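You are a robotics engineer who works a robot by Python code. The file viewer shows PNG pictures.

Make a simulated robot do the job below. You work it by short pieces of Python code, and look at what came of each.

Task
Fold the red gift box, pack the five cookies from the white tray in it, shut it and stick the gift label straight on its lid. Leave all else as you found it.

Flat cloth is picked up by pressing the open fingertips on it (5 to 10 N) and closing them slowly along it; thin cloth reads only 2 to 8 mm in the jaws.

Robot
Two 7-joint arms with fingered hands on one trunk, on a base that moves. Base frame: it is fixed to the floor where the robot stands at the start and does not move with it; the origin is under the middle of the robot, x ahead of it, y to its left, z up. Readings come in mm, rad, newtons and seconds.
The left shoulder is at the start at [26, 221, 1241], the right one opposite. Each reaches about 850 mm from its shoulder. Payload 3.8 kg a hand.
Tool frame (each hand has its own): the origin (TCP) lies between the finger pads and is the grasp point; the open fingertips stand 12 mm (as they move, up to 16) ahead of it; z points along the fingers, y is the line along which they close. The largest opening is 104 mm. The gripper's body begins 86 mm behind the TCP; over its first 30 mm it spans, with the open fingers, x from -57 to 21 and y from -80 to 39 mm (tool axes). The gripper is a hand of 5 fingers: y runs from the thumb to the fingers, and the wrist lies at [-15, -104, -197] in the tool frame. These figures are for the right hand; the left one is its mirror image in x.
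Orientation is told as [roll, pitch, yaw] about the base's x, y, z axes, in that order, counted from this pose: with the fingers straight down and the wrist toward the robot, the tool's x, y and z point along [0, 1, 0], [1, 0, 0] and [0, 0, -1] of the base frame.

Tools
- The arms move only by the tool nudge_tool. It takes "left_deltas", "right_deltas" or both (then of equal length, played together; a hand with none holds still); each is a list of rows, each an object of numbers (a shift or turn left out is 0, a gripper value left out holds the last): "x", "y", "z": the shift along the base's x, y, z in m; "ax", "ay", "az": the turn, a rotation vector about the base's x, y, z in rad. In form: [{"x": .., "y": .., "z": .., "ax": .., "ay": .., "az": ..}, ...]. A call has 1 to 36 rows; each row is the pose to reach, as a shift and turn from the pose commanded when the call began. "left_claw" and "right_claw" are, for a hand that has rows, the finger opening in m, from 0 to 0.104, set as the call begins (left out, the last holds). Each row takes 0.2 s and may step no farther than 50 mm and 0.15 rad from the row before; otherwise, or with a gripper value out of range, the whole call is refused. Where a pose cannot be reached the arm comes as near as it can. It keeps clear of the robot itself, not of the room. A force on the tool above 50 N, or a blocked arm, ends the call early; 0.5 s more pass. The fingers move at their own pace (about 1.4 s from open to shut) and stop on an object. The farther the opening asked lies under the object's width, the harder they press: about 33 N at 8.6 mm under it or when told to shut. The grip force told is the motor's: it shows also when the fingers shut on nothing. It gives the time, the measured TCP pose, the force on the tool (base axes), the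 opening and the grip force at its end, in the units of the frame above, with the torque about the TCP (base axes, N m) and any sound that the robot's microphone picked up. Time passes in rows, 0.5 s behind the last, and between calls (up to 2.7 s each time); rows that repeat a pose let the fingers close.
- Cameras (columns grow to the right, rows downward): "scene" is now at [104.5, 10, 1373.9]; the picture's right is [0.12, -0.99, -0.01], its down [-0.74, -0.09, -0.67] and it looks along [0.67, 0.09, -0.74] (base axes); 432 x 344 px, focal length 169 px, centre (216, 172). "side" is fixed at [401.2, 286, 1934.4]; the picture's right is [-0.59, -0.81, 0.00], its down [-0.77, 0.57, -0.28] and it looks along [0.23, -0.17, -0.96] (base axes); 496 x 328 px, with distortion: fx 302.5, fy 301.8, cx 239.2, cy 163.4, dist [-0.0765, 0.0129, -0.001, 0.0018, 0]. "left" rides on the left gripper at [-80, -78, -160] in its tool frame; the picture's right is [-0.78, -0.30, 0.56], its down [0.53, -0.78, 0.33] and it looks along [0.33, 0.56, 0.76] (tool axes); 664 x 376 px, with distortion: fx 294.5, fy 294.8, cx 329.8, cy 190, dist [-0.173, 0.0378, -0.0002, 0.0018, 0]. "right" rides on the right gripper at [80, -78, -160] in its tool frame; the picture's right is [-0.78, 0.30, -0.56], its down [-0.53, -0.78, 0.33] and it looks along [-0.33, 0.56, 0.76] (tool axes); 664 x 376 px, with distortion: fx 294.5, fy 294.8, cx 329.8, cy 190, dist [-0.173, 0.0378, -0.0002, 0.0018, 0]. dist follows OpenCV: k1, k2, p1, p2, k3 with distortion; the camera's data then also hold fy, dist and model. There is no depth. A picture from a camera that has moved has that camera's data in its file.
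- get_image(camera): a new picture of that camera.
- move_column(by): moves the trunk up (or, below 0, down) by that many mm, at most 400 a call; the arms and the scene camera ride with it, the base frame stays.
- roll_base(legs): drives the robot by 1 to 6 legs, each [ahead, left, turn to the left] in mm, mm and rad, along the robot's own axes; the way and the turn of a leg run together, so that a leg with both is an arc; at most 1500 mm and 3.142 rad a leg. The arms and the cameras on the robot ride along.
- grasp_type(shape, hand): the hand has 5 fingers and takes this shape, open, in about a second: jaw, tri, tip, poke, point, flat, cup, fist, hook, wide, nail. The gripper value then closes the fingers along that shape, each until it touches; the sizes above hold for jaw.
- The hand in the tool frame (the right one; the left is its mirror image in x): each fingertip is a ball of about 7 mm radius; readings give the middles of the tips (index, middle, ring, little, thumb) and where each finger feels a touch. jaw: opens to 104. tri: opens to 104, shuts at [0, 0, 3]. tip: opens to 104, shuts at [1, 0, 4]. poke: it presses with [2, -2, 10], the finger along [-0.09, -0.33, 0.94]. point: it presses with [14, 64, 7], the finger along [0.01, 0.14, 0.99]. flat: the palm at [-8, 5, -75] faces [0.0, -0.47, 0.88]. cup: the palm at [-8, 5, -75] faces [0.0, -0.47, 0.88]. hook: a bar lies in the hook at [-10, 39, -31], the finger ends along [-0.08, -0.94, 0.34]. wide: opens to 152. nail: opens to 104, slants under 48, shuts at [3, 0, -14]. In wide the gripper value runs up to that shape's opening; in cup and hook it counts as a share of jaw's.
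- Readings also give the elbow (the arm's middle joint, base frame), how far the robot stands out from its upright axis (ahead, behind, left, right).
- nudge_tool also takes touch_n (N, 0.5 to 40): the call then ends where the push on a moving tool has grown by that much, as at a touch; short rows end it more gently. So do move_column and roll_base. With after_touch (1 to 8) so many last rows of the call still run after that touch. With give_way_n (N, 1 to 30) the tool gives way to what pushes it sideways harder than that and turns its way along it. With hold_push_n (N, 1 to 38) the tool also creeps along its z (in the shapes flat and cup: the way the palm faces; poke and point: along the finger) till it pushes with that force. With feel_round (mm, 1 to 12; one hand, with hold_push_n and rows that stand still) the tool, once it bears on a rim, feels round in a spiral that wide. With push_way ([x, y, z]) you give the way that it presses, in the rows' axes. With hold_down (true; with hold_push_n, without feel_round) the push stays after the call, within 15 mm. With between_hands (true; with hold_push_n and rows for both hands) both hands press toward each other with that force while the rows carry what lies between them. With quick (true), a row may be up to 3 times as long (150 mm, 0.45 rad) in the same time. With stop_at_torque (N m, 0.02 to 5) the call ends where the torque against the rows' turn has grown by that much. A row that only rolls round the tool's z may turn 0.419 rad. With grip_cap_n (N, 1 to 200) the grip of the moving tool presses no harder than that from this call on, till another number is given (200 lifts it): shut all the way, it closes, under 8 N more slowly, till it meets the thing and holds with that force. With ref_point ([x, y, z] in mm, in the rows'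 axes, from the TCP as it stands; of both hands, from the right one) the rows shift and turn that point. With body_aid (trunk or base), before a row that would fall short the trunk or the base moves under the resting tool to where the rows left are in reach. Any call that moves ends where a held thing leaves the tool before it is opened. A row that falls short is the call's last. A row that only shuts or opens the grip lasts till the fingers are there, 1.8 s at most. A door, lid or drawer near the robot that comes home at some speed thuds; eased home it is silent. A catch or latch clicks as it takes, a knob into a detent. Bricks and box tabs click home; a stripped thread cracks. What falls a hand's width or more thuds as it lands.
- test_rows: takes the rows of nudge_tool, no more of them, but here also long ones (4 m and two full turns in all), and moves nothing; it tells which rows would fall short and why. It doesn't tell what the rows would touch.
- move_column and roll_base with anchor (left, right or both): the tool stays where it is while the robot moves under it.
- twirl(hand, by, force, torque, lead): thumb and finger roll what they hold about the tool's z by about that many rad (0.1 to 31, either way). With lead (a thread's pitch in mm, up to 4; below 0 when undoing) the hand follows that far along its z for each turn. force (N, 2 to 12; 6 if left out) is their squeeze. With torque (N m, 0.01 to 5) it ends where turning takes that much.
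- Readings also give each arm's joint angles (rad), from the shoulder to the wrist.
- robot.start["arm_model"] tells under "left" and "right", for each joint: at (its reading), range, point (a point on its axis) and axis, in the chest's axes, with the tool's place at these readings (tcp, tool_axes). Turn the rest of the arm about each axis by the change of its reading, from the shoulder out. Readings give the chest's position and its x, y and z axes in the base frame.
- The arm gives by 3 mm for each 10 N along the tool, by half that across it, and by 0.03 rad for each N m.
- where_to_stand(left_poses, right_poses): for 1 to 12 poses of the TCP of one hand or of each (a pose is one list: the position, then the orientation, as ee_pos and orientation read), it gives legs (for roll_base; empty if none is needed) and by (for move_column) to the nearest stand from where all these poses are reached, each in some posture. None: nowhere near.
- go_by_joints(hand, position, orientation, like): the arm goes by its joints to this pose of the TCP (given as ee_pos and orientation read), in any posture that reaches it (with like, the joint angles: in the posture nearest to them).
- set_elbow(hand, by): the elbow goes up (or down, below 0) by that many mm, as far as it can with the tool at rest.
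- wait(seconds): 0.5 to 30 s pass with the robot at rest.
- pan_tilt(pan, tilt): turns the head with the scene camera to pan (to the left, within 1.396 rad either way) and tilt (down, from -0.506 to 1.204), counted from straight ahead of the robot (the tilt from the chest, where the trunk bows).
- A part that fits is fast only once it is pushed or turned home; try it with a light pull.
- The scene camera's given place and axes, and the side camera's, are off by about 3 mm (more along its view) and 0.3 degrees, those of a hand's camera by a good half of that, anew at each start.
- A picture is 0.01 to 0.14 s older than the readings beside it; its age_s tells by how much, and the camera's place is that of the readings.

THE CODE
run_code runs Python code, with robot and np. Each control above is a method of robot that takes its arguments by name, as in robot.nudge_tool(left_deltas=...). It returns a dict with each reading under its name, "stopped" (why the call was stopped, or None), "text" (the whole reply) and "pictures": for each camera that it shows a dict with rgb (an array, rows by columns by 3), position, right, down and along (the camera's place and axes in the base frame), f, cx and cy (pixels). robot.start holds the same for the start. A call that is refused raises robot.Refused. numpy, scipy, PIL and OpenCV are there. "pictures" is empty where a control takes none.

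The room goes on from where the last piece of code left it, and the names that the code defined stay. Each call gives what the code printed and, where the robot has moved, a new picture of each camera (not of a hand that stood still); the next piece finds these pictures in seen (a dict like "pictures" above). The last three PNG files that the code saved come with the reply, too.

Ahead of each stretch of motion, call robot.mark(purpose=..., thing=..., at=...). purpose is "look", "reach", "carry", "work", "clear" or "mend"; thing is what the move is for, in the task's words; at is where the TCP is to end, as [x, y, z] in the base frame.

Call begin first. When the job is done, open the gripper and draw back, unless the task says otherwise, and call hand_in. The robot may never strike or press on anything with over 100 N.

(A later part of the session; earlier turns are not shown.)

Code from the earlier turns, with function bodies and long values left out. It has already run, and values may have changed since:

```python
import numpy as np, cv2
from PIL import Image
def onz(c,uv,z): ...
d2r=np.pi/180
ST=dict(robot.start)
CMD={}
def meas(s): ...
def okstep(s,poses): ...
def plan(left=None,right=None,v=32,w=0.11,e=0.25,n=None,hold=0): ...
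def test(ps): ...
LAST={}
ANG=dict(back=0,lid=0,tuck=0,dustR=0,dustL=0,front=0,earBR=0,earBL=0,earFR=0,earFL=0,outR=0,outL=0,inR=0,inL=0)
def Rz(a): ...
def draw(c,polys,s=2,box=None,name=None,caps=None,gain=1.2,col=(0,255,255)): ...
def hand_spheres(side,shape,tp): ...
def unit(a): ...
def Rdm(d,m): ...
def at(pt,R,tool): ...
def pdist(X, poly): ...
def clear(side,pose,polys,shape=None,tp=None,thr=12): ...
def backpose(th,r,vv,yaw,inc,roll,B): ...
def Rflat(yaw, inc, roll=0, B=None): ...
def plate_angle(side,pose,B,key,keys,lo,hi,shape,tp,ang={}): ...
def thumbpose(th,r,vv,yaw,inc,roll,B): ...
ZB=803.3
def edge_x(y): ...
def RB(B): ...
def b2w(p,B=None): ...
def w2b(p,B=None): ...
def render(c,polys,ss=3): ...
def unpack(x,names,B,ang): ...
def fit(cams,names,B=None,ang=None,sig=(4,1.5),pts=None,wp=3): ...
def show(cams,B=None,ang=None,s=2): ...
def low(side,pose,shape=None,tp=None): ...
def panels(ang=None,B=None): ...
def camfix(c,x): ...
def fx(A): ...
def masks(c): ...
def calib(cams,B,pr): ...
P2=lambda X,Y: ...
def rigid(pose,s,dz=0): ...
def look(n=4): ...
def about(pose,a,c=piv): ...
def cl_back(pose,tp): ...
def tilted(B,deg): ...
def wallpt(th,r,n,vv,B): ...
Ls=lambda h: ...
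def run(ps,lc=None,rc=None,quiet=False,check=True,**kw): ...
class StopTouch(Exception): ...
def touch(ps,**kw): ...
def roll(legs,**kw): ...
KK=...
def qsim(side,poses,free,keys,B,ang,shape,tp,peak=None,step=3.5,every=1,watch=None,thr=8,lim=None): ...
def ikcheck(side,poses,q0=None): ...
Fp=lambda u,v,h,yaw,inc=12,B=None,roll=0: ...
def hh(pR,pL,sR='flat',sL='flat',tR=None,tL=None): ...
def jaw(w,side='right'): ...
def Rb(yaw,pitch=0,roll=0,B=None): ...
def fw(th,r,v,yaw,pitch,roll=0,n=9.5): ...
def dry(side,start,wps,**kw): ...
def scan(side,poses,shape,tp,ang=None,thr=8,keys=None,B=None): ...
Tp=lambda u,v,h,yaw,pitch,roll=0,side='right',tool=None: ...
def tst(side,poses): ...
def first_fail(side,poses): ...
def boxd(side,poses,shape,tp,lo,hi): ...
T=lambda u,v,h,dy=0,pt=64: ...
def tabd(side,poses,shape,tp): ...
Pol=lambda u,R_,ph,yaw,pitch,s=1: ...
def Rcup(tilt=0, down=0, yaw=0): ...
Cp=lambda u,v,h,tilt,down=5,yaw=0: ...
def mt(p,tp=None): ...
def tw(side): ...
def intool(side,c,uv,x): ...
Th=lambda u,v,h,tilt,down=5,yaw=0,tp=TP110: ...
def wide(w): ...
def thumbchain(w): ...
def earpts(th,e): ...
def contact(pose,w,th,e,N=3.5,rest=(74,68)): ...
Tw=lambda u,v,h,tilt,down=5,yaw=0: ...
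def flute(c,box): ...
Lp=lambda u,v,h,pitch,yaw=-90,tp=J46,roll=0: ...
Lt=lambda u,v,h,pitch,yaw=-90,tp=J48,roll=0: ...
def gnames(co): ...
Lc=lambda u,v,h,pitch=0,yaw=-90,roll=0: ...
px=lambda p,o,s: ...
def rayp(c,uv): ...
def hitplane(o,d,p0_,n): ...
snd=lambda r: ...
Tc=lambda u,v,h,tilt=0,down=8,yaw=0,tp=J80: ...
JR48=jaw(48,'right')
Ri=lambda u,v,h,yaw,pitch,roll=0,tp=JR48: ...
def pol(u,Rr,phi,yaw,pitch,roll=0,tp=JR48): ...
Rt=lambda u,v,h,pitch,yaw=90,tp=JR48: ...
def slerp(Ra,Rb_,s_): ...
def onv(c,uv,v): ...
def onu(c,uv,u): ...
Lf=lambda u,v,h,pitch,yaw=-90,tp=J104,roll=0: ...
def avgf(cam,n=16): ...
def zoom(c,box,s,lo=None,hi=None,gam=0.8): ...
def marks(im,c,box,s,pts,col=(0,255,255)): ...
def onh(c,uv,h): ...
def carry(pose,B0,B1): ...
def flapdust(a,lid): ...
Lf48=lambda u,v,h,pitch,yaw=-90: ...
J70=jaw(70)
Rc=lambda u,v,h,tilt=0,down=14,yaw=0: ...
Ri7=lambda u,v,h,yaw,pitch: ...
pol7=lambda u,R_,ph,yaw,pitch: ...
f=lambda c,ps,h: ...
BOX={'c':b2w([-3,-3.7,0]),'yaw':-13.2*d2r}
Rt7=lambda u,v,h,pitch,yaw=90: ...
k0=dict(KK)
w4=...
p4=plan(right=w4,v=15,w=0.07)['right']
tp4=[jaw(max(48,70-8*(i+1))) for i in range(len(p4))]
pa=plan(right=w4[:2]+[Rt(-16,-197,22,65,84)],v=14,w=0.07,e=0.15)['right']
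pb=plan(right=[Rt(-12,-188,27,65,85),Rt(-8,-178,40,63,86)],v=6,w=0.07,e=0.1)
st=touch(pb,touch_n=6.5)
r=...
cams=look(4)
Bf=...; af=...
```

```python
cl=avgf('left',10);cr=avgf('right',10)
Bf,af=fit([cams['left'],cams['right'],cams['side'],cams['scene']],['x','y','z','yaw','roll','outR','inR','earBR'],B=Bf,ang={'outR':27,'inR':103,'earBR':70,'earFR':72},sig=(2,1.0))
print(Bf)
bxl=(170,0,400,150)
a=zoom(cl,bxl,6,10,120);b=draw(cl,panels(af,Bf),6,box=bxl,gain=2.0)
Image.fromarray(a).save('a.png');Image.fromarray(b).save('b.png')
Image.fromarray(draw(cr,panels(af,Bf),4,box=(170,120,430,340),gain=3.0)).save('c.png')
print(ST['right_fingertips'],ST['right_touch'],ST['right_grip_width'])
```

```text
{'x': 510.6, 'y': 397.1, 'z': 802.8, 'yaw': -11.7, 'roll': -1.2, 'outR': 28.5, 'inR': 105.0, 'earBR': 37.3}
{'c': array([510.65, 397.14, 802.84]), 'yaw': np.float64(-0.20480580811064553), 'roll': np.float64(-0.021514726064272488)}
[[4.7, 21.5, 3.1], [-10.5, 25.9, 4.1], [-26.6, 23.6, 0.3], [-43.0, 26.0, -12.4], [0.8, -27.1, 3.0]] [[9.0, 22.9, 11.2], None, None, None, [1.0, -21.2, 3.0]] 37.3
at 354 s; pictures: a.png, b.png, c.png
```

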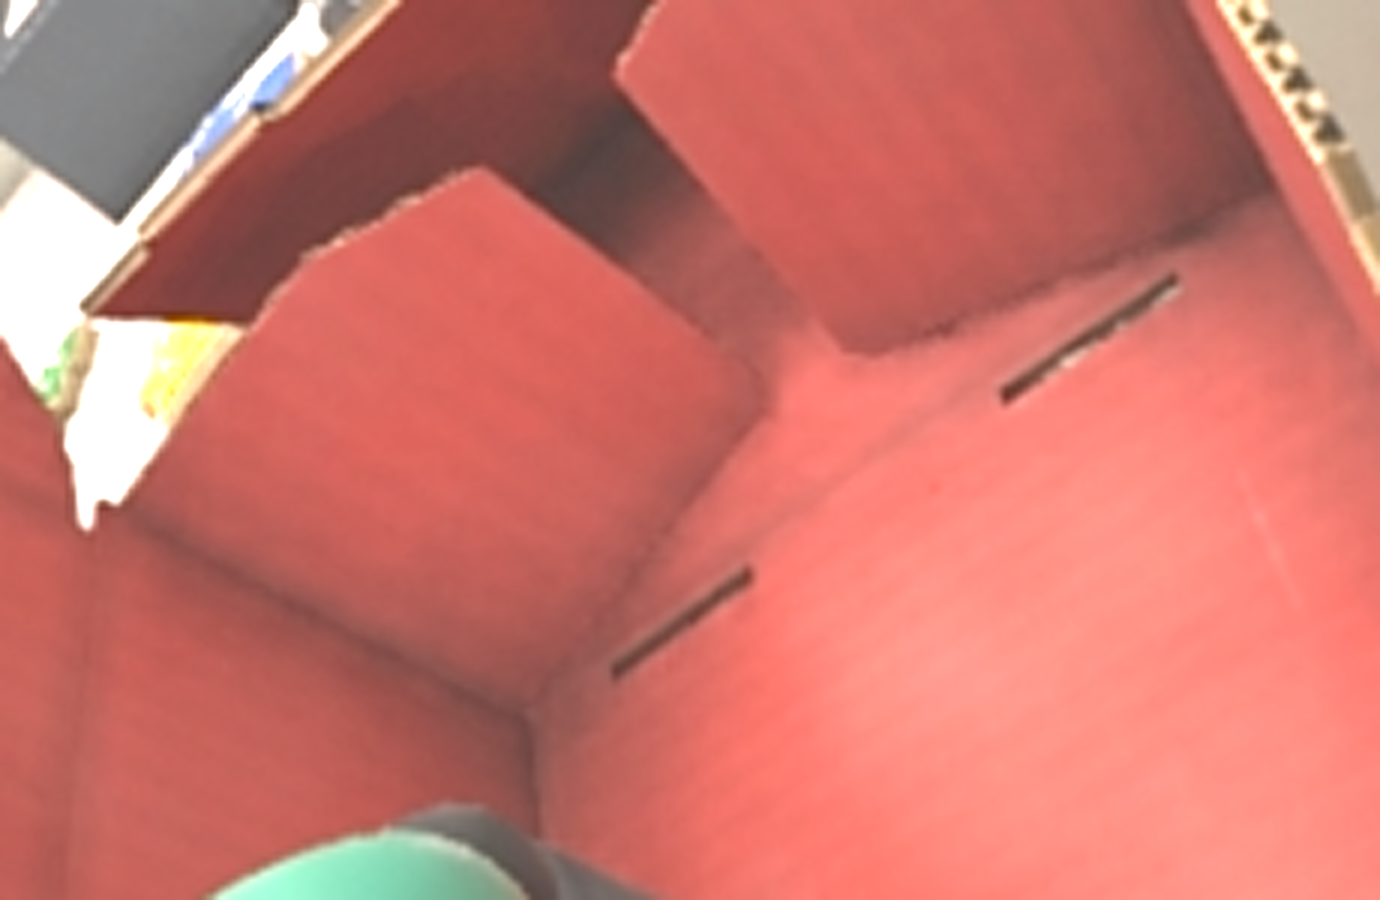

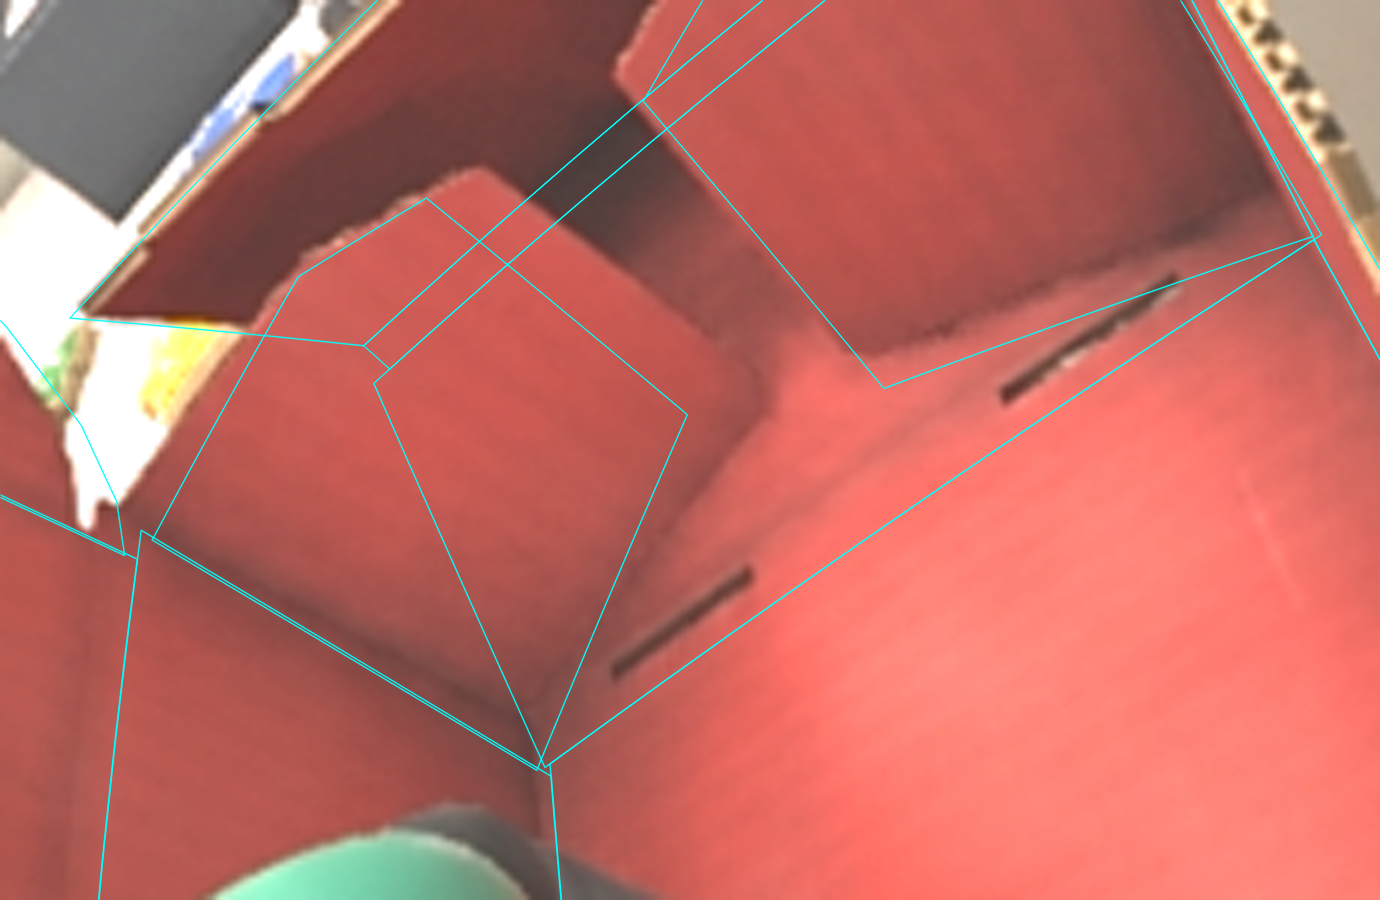

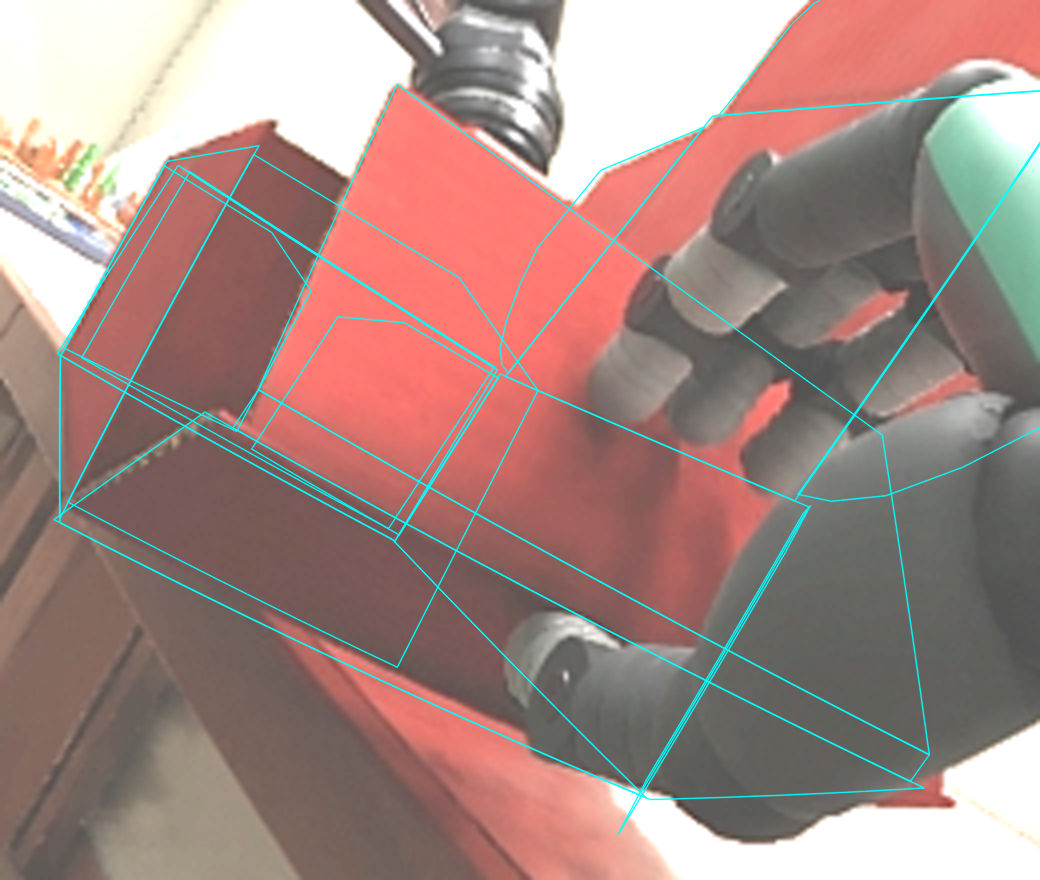

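```python
BOX={'c':np.array([508.5,393.0,803.3]),'yaw':-12*d2r}
print(mt(meas('right'),ST['right_fingertips']),w2b(CMD['left'][0]))
gR=Rt(-14,-210,12,72,85)
pr=plan(right=[gR],v=9,w=0.05,e=0.15)['right'];print(len(pr))
gL=Lc(-6,-25,92,12,-90)
pl=plan(left=[(CMD['left'][0]+[0,0,18],CMD['left'][1]),Lc(0,25,65,6,-85),gL],v=28)['left']
PL=[CMD['left']]*3+pl;PR=pr+[pr[-1]]*(len(PL)-len(pr))
robot.mark(purpose='mend',thing='red gift box (right ears block the side flap)',at=gL[0].round().tolist())
r=run({'left':PL,'right':PR},rc=52)
CMD['left']=meas('left')
ST['right_touch']=r.get('right_touch',[None]*5)
print(tw('right'),mt(meas('right'),ST['right_fingertips']))
cams=look(4)
Bf,af=fit([cams['left'],cams['right'],cams['side'],cams['scene']],['x','y','yaw','outR','inR'],B=BOX,ang={'outR':18,'inR':85,'earBR':70,'earFR':72},sig=(4,2,1.2))
show(cams,Bf,af)
```

```text
[[ -16.3 -170.6   79.4]
 [  -0.9 -169.2   82.8]
 [  14.7 -175.2   82.4]
 [  30.1 -187.    90.1]
 [ -14.7 -192.5   35.9]] [ 9.41 45.65 10.5 ]
4
t 356.4 stopped: None
  left pos [498.5 370.8 893.9] rpy [0.004, -0.21, -1.774] F [-0.2, -0.9, 0.1] M [-0.01, 0.0, -0.01] w 40.3 g 0.0 cmd-meas [-1.07 -1.01  1.4 ]
  right pos [454.5 199.4 847.2] rpy [-0.001, -1.254, 1.277] F [0.1, -0.6, -1.1] M [0.02, -0.03, 0.02] w 51.7 g 0.0 cmd-meas [-1.17 -1.75 -0.68]
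   | left joints allow a turn about the tool's z of: [2.443, -2.618]
   | right joints allow a turn about the tool's z of: [1.92, -1.222]
[None, None, None, None, None] [[ -17.2 -184.9   73.3]
 [  -0.6 -187.5   74.3]
 [  17.  -191.8   75.7]
 [  30.5 -204.9   81.3]
 [ -13.3 -208.    10.5]]
{'x': 523.2, 'y': 424.0, 'yaw': -14.1, 'outR': 11.5, 'inR': 70.2}
at 357 s; pictures: scene, right, left, side, left_o.png, right_o.png, fixed_o.png
```

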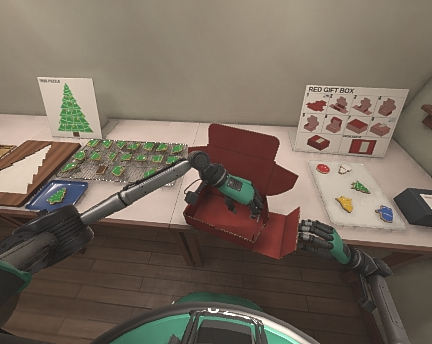

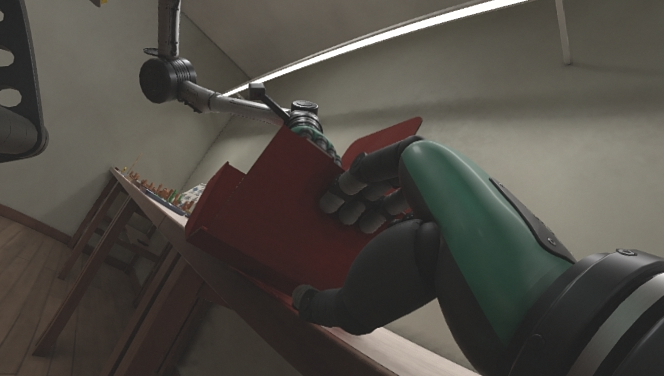

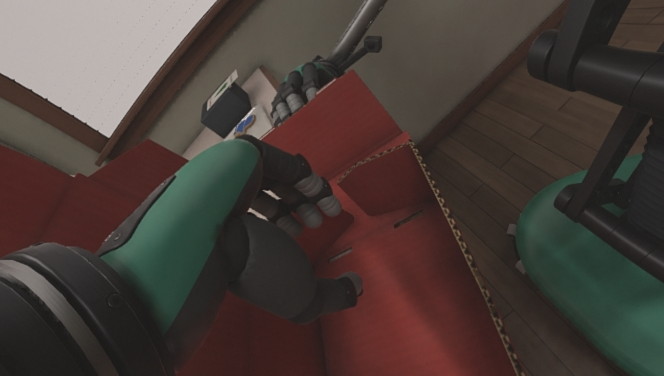

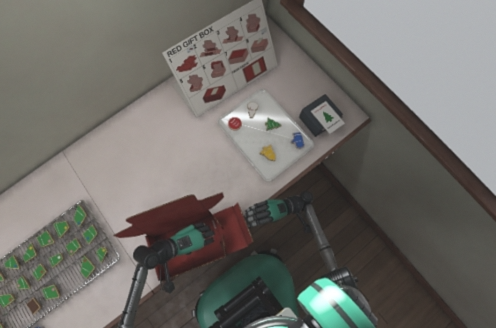

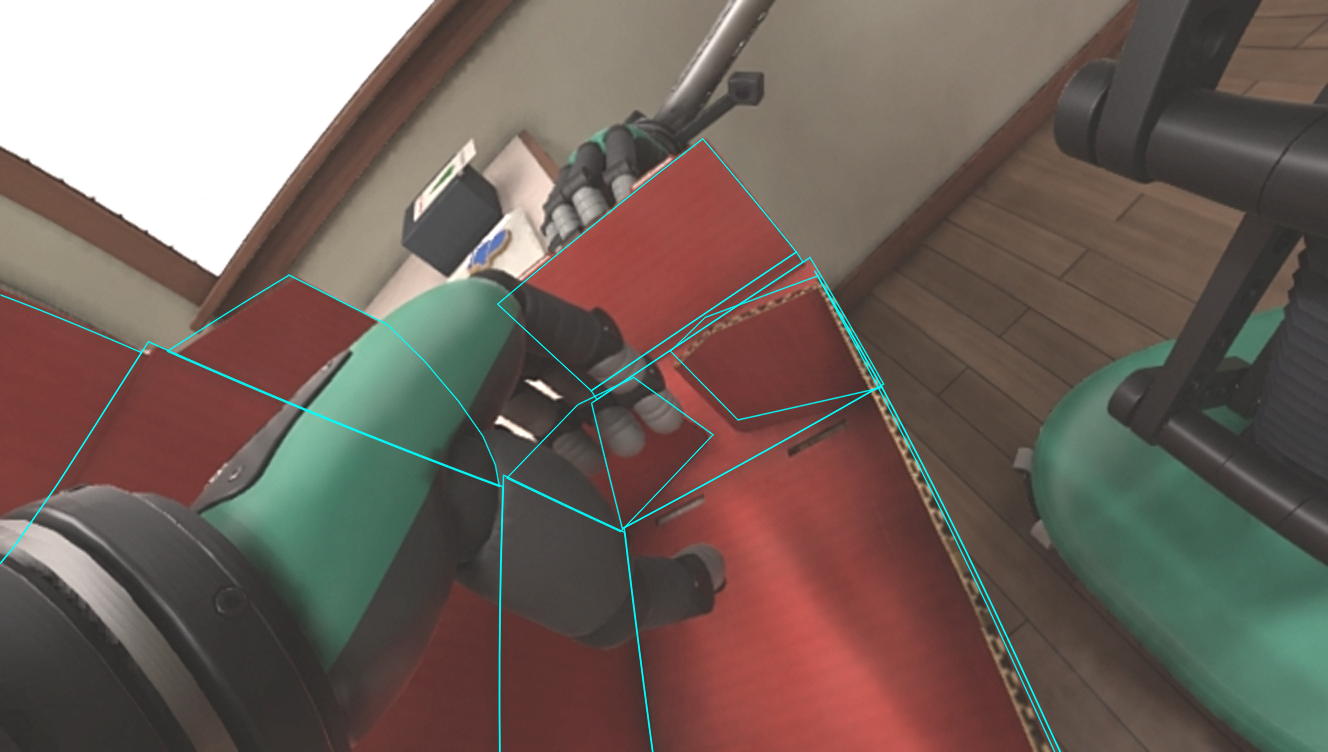

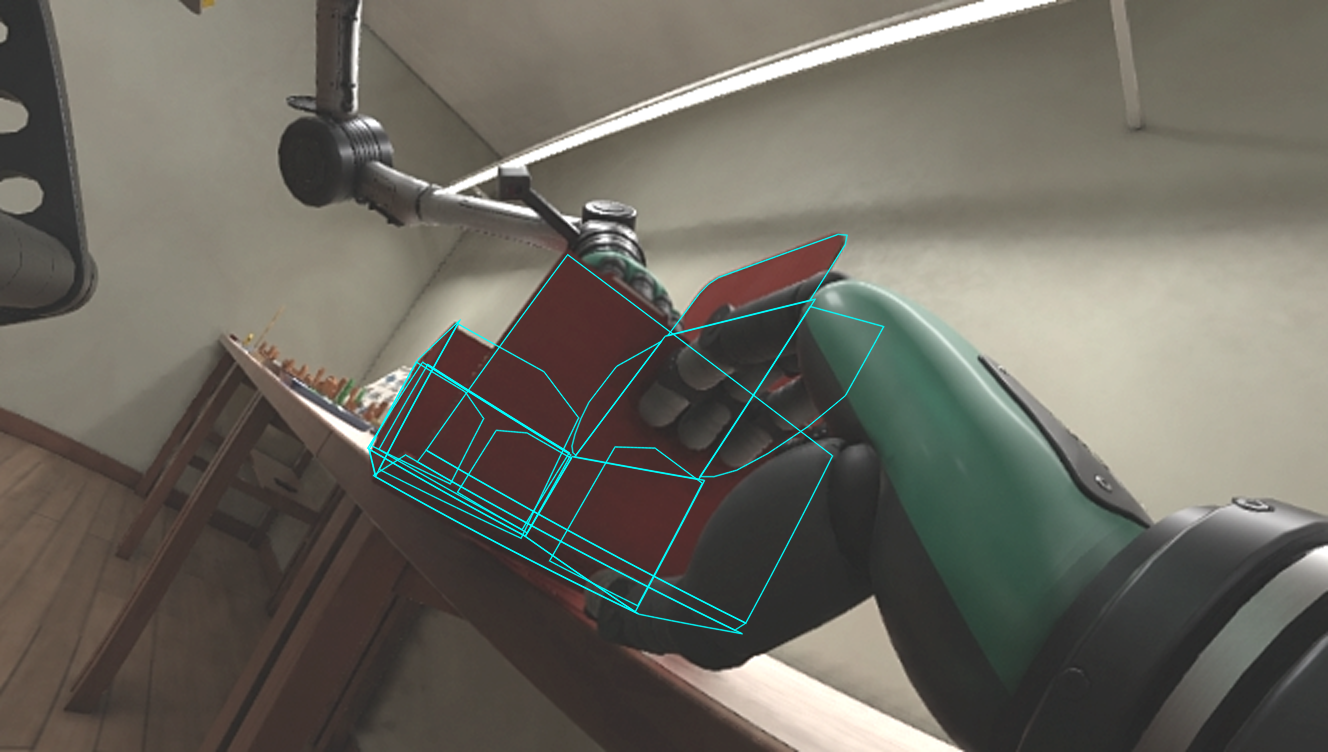

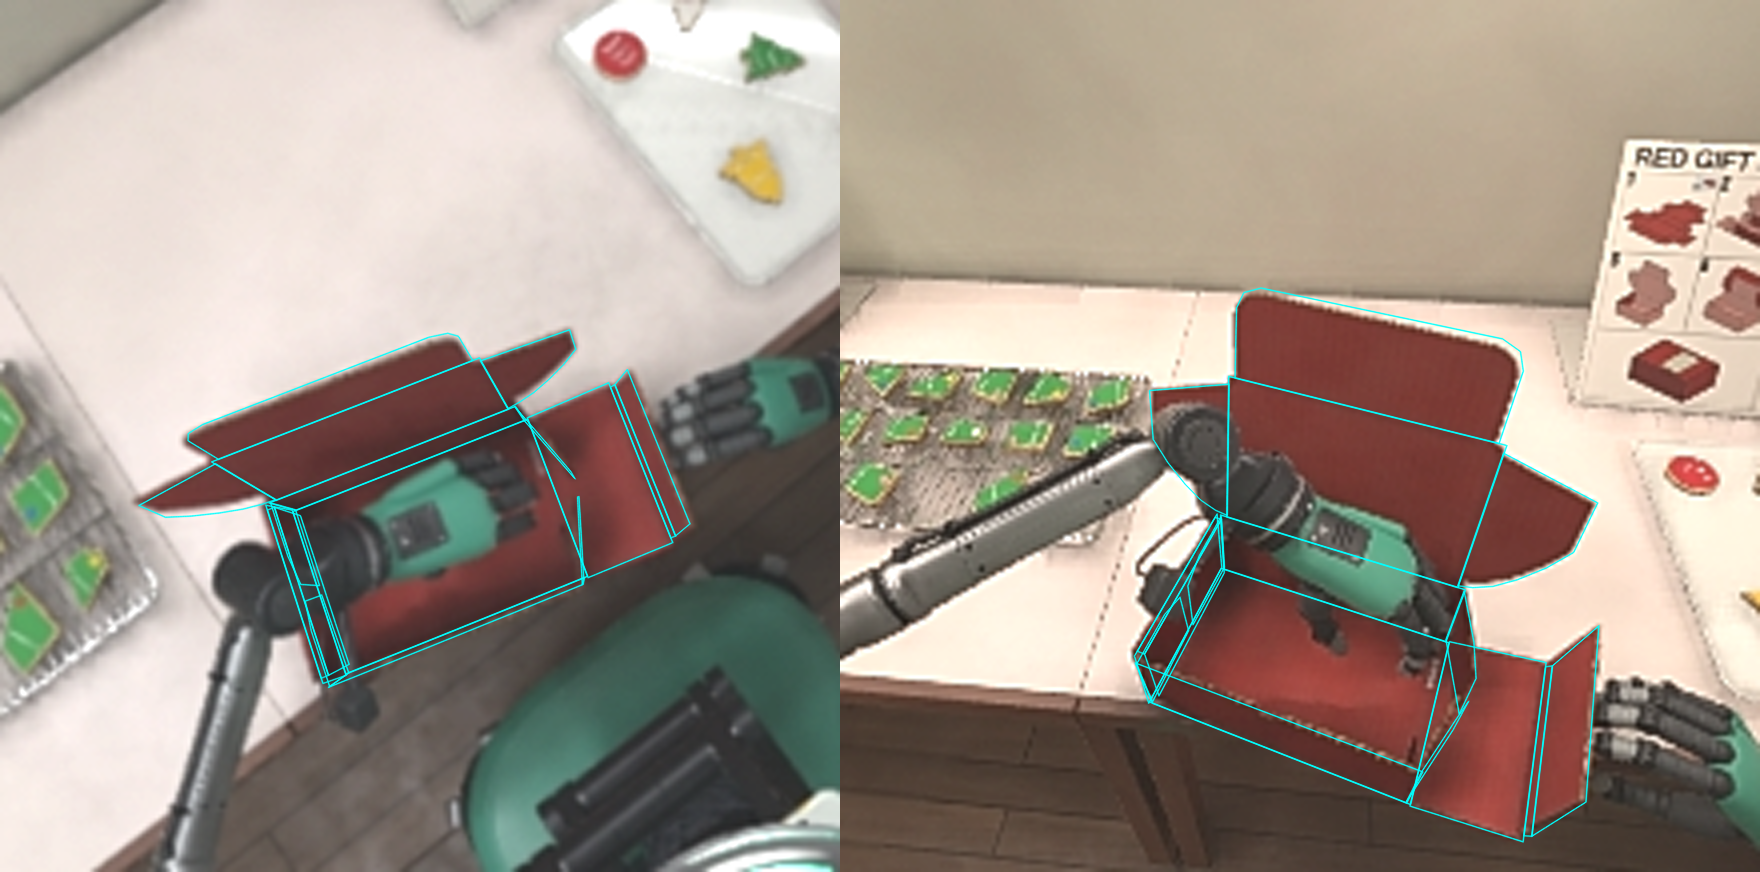

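```python
cl=avgf('left',8)
Image.fromarray(zoom(cl,(310,130,450,280),7,10,120)).save('a.png')
S=onz(cl,[px(p,(0,0),2) for p in[(844,425),(790,451),(703,498),(657,520)]],ZB+1.4)
print(S,np.linalg.norm(S[0]-S[3]),w2b(S,Bf))
def frame_from_slots(S,v=-111.3):
    d=S[2:].mean(0)-S[:2].mean(0);yaw=np.arctan2(d[1],d[0]);c=S.mean(0)-Rz(yaw)@[0,v,0];c[2]=ZB;return {'c':c,'yaw':yaw}
print(frame_from_slots(S))
print(w2b(onz(cl,[px(p,(0,0),2) for p in[(882,386),(622,528)]],ZB+1.4),Bf))
```

```text
[[443.82 333.03 804.7 ]
 [470.95 324.24 804.7 ]
 [520.56 311.69 804.7 ]
 [548.97 303.16 804.7 ]] 109.30937598131536 [[ -54.78 -107.61    1.4 ]
 [ -26.32 -109.5     1.4 ]
 [  24.85 -109.54    1.4 ]
 [  54.48 -110.87    1.4 ]]
{'c': array([525.51, 425.37, 803.3 ]), 'yaw': np.float64(-0.2675954897214353)}
[[ -78.08 -116.05    1.4 ]
 [  78.14 -116.99    1.4 ]]
at 357 s; pictures: a.png
```

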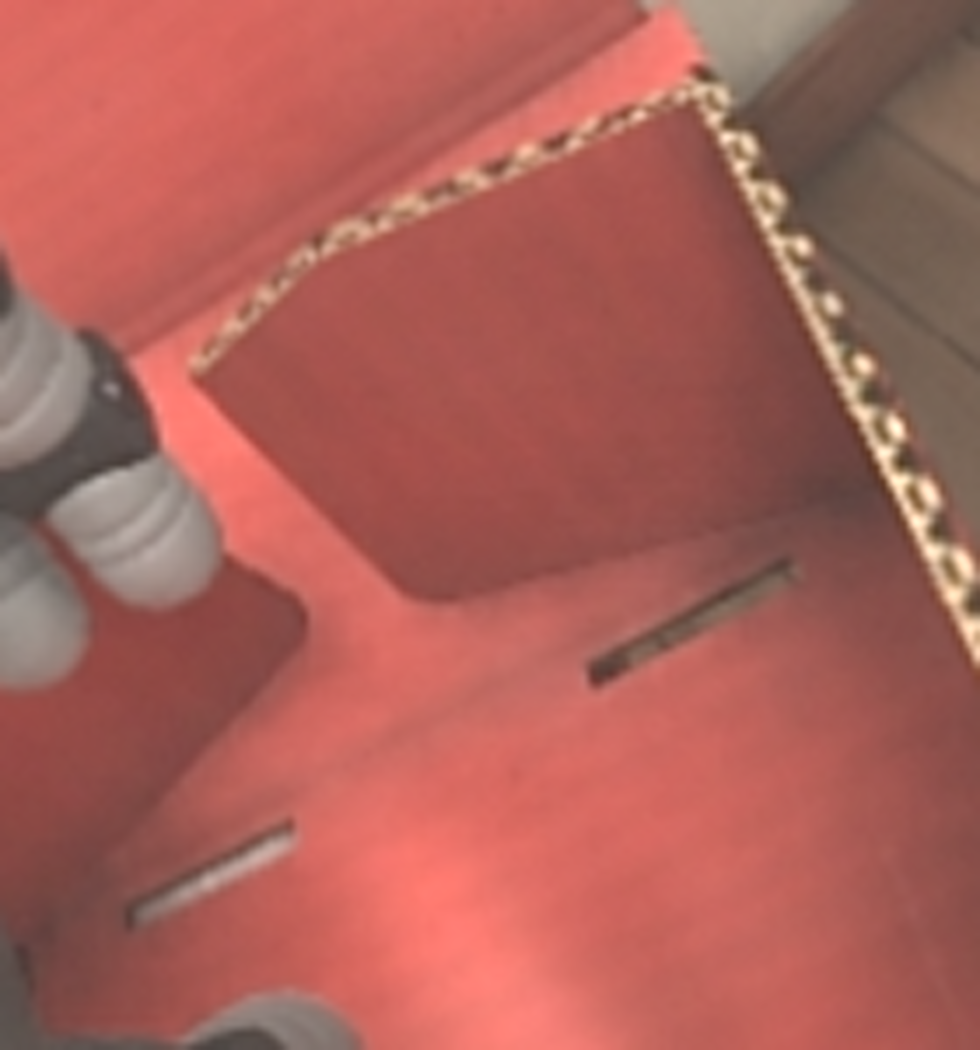

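```python
BOX={'c':np.array([523.8,425.0,803.3]),'yaw':-14.6*d2r};ANG.update(outR=11.5,inR=70,earBR=70,earFR=71)
J97=np.array([[-6.0,57,3.1],[12.2,59.5,2.5],[27.6,59.1,-0.7],[43.9,57.0,-19.0],[0.0,-59.3,2.4]])
print(w2b(CMD['left'][0]),mt(meas('right'),ST['right_fingertips']))
UH=-13;PH=17
land=Lt(UH,-44,8.4,PH,tp=J97)
wl=[Lt(UH,-25,72,PH,tp=J97),Lt(UH,-46,55,PH,tp=J97),Lt(UH,-46,30,PH,tp=J97),Lt(UH,-44,12,PH,tp=J97)]
pl=plan(left=wl,v=18)['left'];print(len(pl),tst('left',pl))
tps=[jaw(min(100,40+15*(i+1)),'left') for i in range(len(pl))]
W_=['earBR','earFR','outR','inR','lid','dustR','back','front','base','brL','inL']
o,_=qsim('left',pl+[land],['earBR','earFR'],['earBR','earFR'],BOX,{},'jaw',tps+[J97],thr=9,watch=W_)
print(mt(land,J97))
for w_,dv in[(60,0),(60,19),(52,0),(52,23)]:
    s=np.linspace(0,1,6)[1:];ps_=[(land[0]+RB(BOX)@np.array([0,dv*t,-(100-w_)/2*np.sin(PH*d2r)*t]),land[1]) for t in s]
    o2,_=qsim('left',ps_,['earBR','earFR'],['earBR','earFR'],BOX,o[-1],'jaw',[jaw(100+(w_-100)*t,'left') for t in s],thr=9,watch=W_,every=9)
    print(mt(ps_[-1],jaw(w_,'left'))[[0,2,4]].tolist(),[ (oa,clear('left',ps_[-1],{k:v for k,v in panels({'outR':oa,'inR':65}).items() if k in('outR','inR')},'jaw',jaw(w_,'left'),30)) for oa in(45,55,65)])
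```

```text
[-10.82 -58.83  90.6 ] [[ -15.5 -220.3   73.3]
 [   1.1 -222.1   74.3]
 [  18.9 -225.7   75.7]
 [  33.  -238.1   81.3]
 [ -10.6 -243.3   10.5]]
7 ok
0 {'earBR': 70, 'earFR': 71} {} low 75
1 {'earBR': 70, 'earFR': 71} {} low 71
2 {'earBR': 70, 'earFR': 71} {} low 61
3 {'earBR': 70, 'earFR': 71} {} low 46
4 {'earBR': 70, 'earFR': 71} {} low 29
5 {'earBR': 70, 'earFR': 71} {'earBR': (4, 52), 'earFR': (4, 6)} low 15
6 {'earBR': 74, 'earFR': 72} {'earBR': (1, 51), 'earFR': (1, 5), 'base': (5, 69)} low 7
7 {'earBR': 76, 'earFR': 73} {'earBR': (1, 50), 'earFR': (1, 5), 'base': (1, 69)} low 3
[[ -19.  -155.4   41.7]
 [  -0.8 -157.6   43. ]
 [  14.6 -156.3   46. ]
 [  30.9 -149.    62.9]
 [ -13.   -44.     8.4]]
0 {'earBR': 79, 'earFR': 74} {'earBR': (1, 50), 'earFR': (1, 5), 'base': (2, 69)} low 3
4 {'earBR': 86, 'earFR': 77} {'earBR': (-1, 47), 'earFR': (-6, 2), 'base': (1, 69)} low 3
[[-19.0, -136.4, 29.7], [14.6, -136.3, 33.3], [-13.0, -64.4, 8.8]] [(45, {'outR': (-0.3, 24), 'inR': (20.0, 18)}), (55, {'outR': (-6.4, 24), 'inR': (10.2, 18)}), (65, {'outR': (-8.4, 22), 'inR': (2.4, 18)})]
0 {'earBR': 83, 'earFR': 77} {'earBR': (0, 50), 'earFR': (1, 5), 'base': (2, 69)} low 3
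4 {'earBR': 109, 'earFR': 95} {'earBR': (-1, 47), 'earFR': (-6, 2), 'base': (1, 69)} low 3
[[-19.0, -117.4, 29.7], [14.6, -117.3, 33.3], [-13.0, -45.4, 8.8]] [(45, {'outR': (13.1, 24)}), (55, {'outR': (9.2, 24), 'inR': (26.7, 18)}), (65, {'outR': (4.8, 24), 'inR': (16.8, 18)})]
0 {'earBR': 80, 'earFR': 74} {'earBR': (1, 50), 'earFR': (1, 5), 'base': (2, 69)} low 3
4 {'earBR': 88, 'earFR': 85} {'earBR': (-4, 47), 'earFR': (-5, 2), 'base': (1, 69)} low 3
[[-19.0, -132.6, 27.3], [14.5, -132.5, 31.0], [-13.0, -68.2, 8.7]] [(45, {'outR': (0.7, 24), 'inR': (22.0, 18)}), (55, {'outR': (-4.6, 24), 'inR': (12.6, 18)}), (65, {'outR': (-7.4, 23), 'inR': (5.3, 18)})]
0 {'earBR': 83, 'earFR': 78} {'earBR': (-1, 50), 'earFR': (1, 2), 'base': (2, 69)} low 3
4 {'earBR': 115, 'earFR': 105} {'earBR': (-3, 47), 'earFR': (-6, 2), 'base': (1, 69)} low 3
[[-19.0, -109.6, 27.3], [14.5, -109.5, 31.0], [-13.0, -45.2, 8.7]] [(45, {'outR': (17.0, 24)}), (55, {'outR': (14.3, 24)}), (65, {'outR': (10.9, 24), 'inR': (22.6, 18)})]
at 357 s; pictures: scene, side
```

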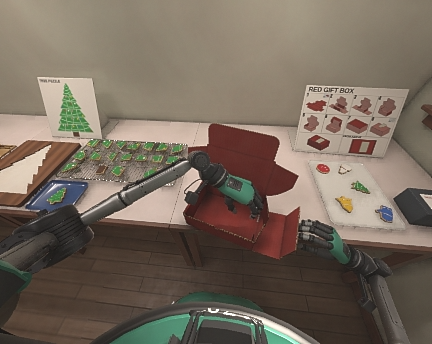

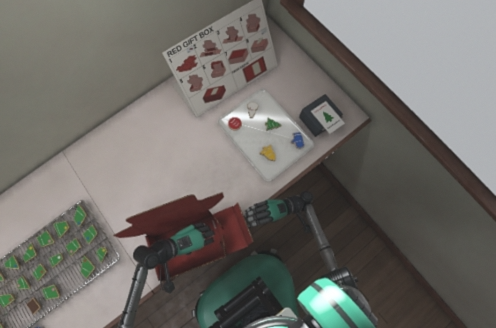

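```python
UH=-18
wl=[Lt(UH+4,-25,72,PH,tp=J97),Lt(UH,-46,55,PH,tp=J97),Lt(UH,-47,30,PH,tp=J97),Lt(UH,-45,11.5,PH,tp=J97)]
ps=plan(left=wl,v=16)
r=run(ps,lc=104,quiet=True)
r=run({'left':[CMD['left']]*3},hold_push_n=8,push_way=[0,0,-1],quiet=False)
p,R=CMD['left'];print(mt(meas('left'),ST['left_fingertips']))
rows=[(p+RB(BOX)@np.array([0,10*min(1,(i+1)/8),-5.5*min(1,(i+1)/3)]),R) for i in range(10)]
r=run({'left':rows},lc=57)
ST['left_touch']=r.get('left_touch',[None]*5);print(tw('left'),mt(meas('left'),ST['left_fingertips']))
cams=look(4)
Bf,af=fit([cams['left'],cams['right'],cams['side'],cams['scene']],['x','y','yaw','outR','inR'],B=BOX,ang={'earBR':100,'earFR':100},sig=(4,2,1.2))
show(cams,Bf,af)
```

```text
t 359.8 stopped: None
  left pos [478.9 334.7 829.6] rpy [-0.002, -0.298, -1.827] F [-0.5, -0.8, 3.5] M [-0.03, -0.14, -0.02] w 95.4 g 0.2 cmd-meas [0. 0. 0.]
   | left_mean force: [-1.12, -0.6, 3.33]
   | left_touch: [-, -, -, [46.8, 41.4, -37.8], [-3.2, -67.0, 7.3]]
   | right_mean force: [-0.21, -0.18, 0.09]
   | right_touch: [[9.9, 35.3, 12.3], -, -, -, -]
   | left joints allow a turn about the tool's z of: [2.269, -2.269]
[[ -26.7 -155.5   41.2]
 [  -9.9 -156.2   40.2]
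 [   7.1 -155.1   43.4]
 [  23.7 -147.9   62.3]
 [ -20.6  -41.4    8.7]]
t 362.0 stopped: stopped in row 8 (left hand): the held thing left the tool; the commanded pose is now the measured one
  left pos [480.9 340.2 825. ] rpy [0.001, -0.296, -1.831] F [-0.2, -0.3, 2.1] M [-0.03, -0.12, -0.01] w 62.3 g 5.0 cmd-meas [0. 0. 0.]
   | left_touch: [-, -, -, [47.2, 36.2, -44.7], -]
   | left joints allow a turn about the tool's z of: [2.269, -2.269]
   | stopped in row 8 (left hand): the held thing left the tool; the commanded pose is now the measured one
Traceback (most recent call last):
  File "code230", line 8, in <module>
    r=run({'left':rows},lc=57)
  File "code55", line 18, in run
    if bad: brief(r,list(ps));raise RuntimeError('stopped') if not('touch_n' in kw) else StopTouch()
                              ^^^^^^^^^^^^^^^^^^^^^^^^^^^^^^^^^^^^^^^^^^^^^^^^^^^^^^^^^^^^^^^^^^^^^^
RuntimeError: stopped
at 362 s; pictures: scene, left, side
```

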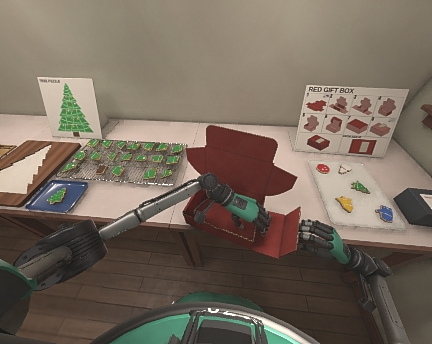

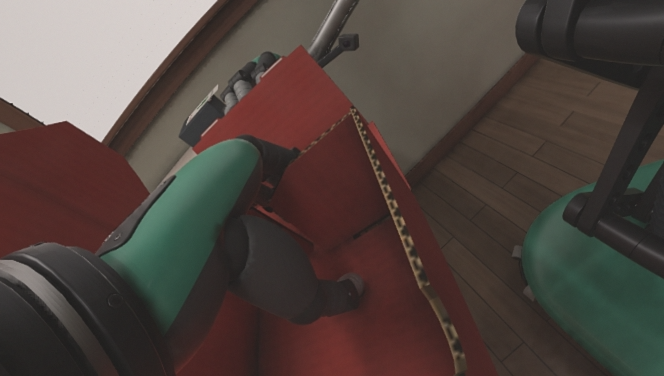

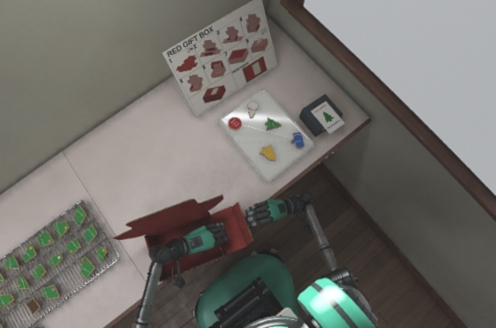

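```python
ST['left_touch']=[None,None,None,[47.2,36.2,-44.7],None]
print(tw('left'),mt(meas('left'),ST['left_fingertips']))
cams=look(4)
Bf,af=fit([cams['left'],cams['right'],cams['side'],cams['scene']],['x','y','yaw','outR','inR'],B=BOX,ang={'earBR':100,'earFR':95},sig=(4,2,1.2))
show(cams,Bf,af)
Image.fromarray(draw(cams['left'],panels(af,Bf),4,box=(170,30,470,340),gain=2.2)).save('left_o.png')
```

```text
[None, None, None, [26.9, -114.7, 75.1], None] [[ -26.7 -137.4   29.4]
 [  -9.4 -132.3   29.8]
 [   7.6 -130.6   32.9]
 [  22.5 -142.2   57. ]
 [ -21.8  -65.9   10.2]]
{'x': 520.0, 'y': 421.9, 'yaw': -13.4, 'outR': 11.8, 'inR': 73.8}
at 362 s; pictures: right_o.png, fixed_o.png, left_o.png
```

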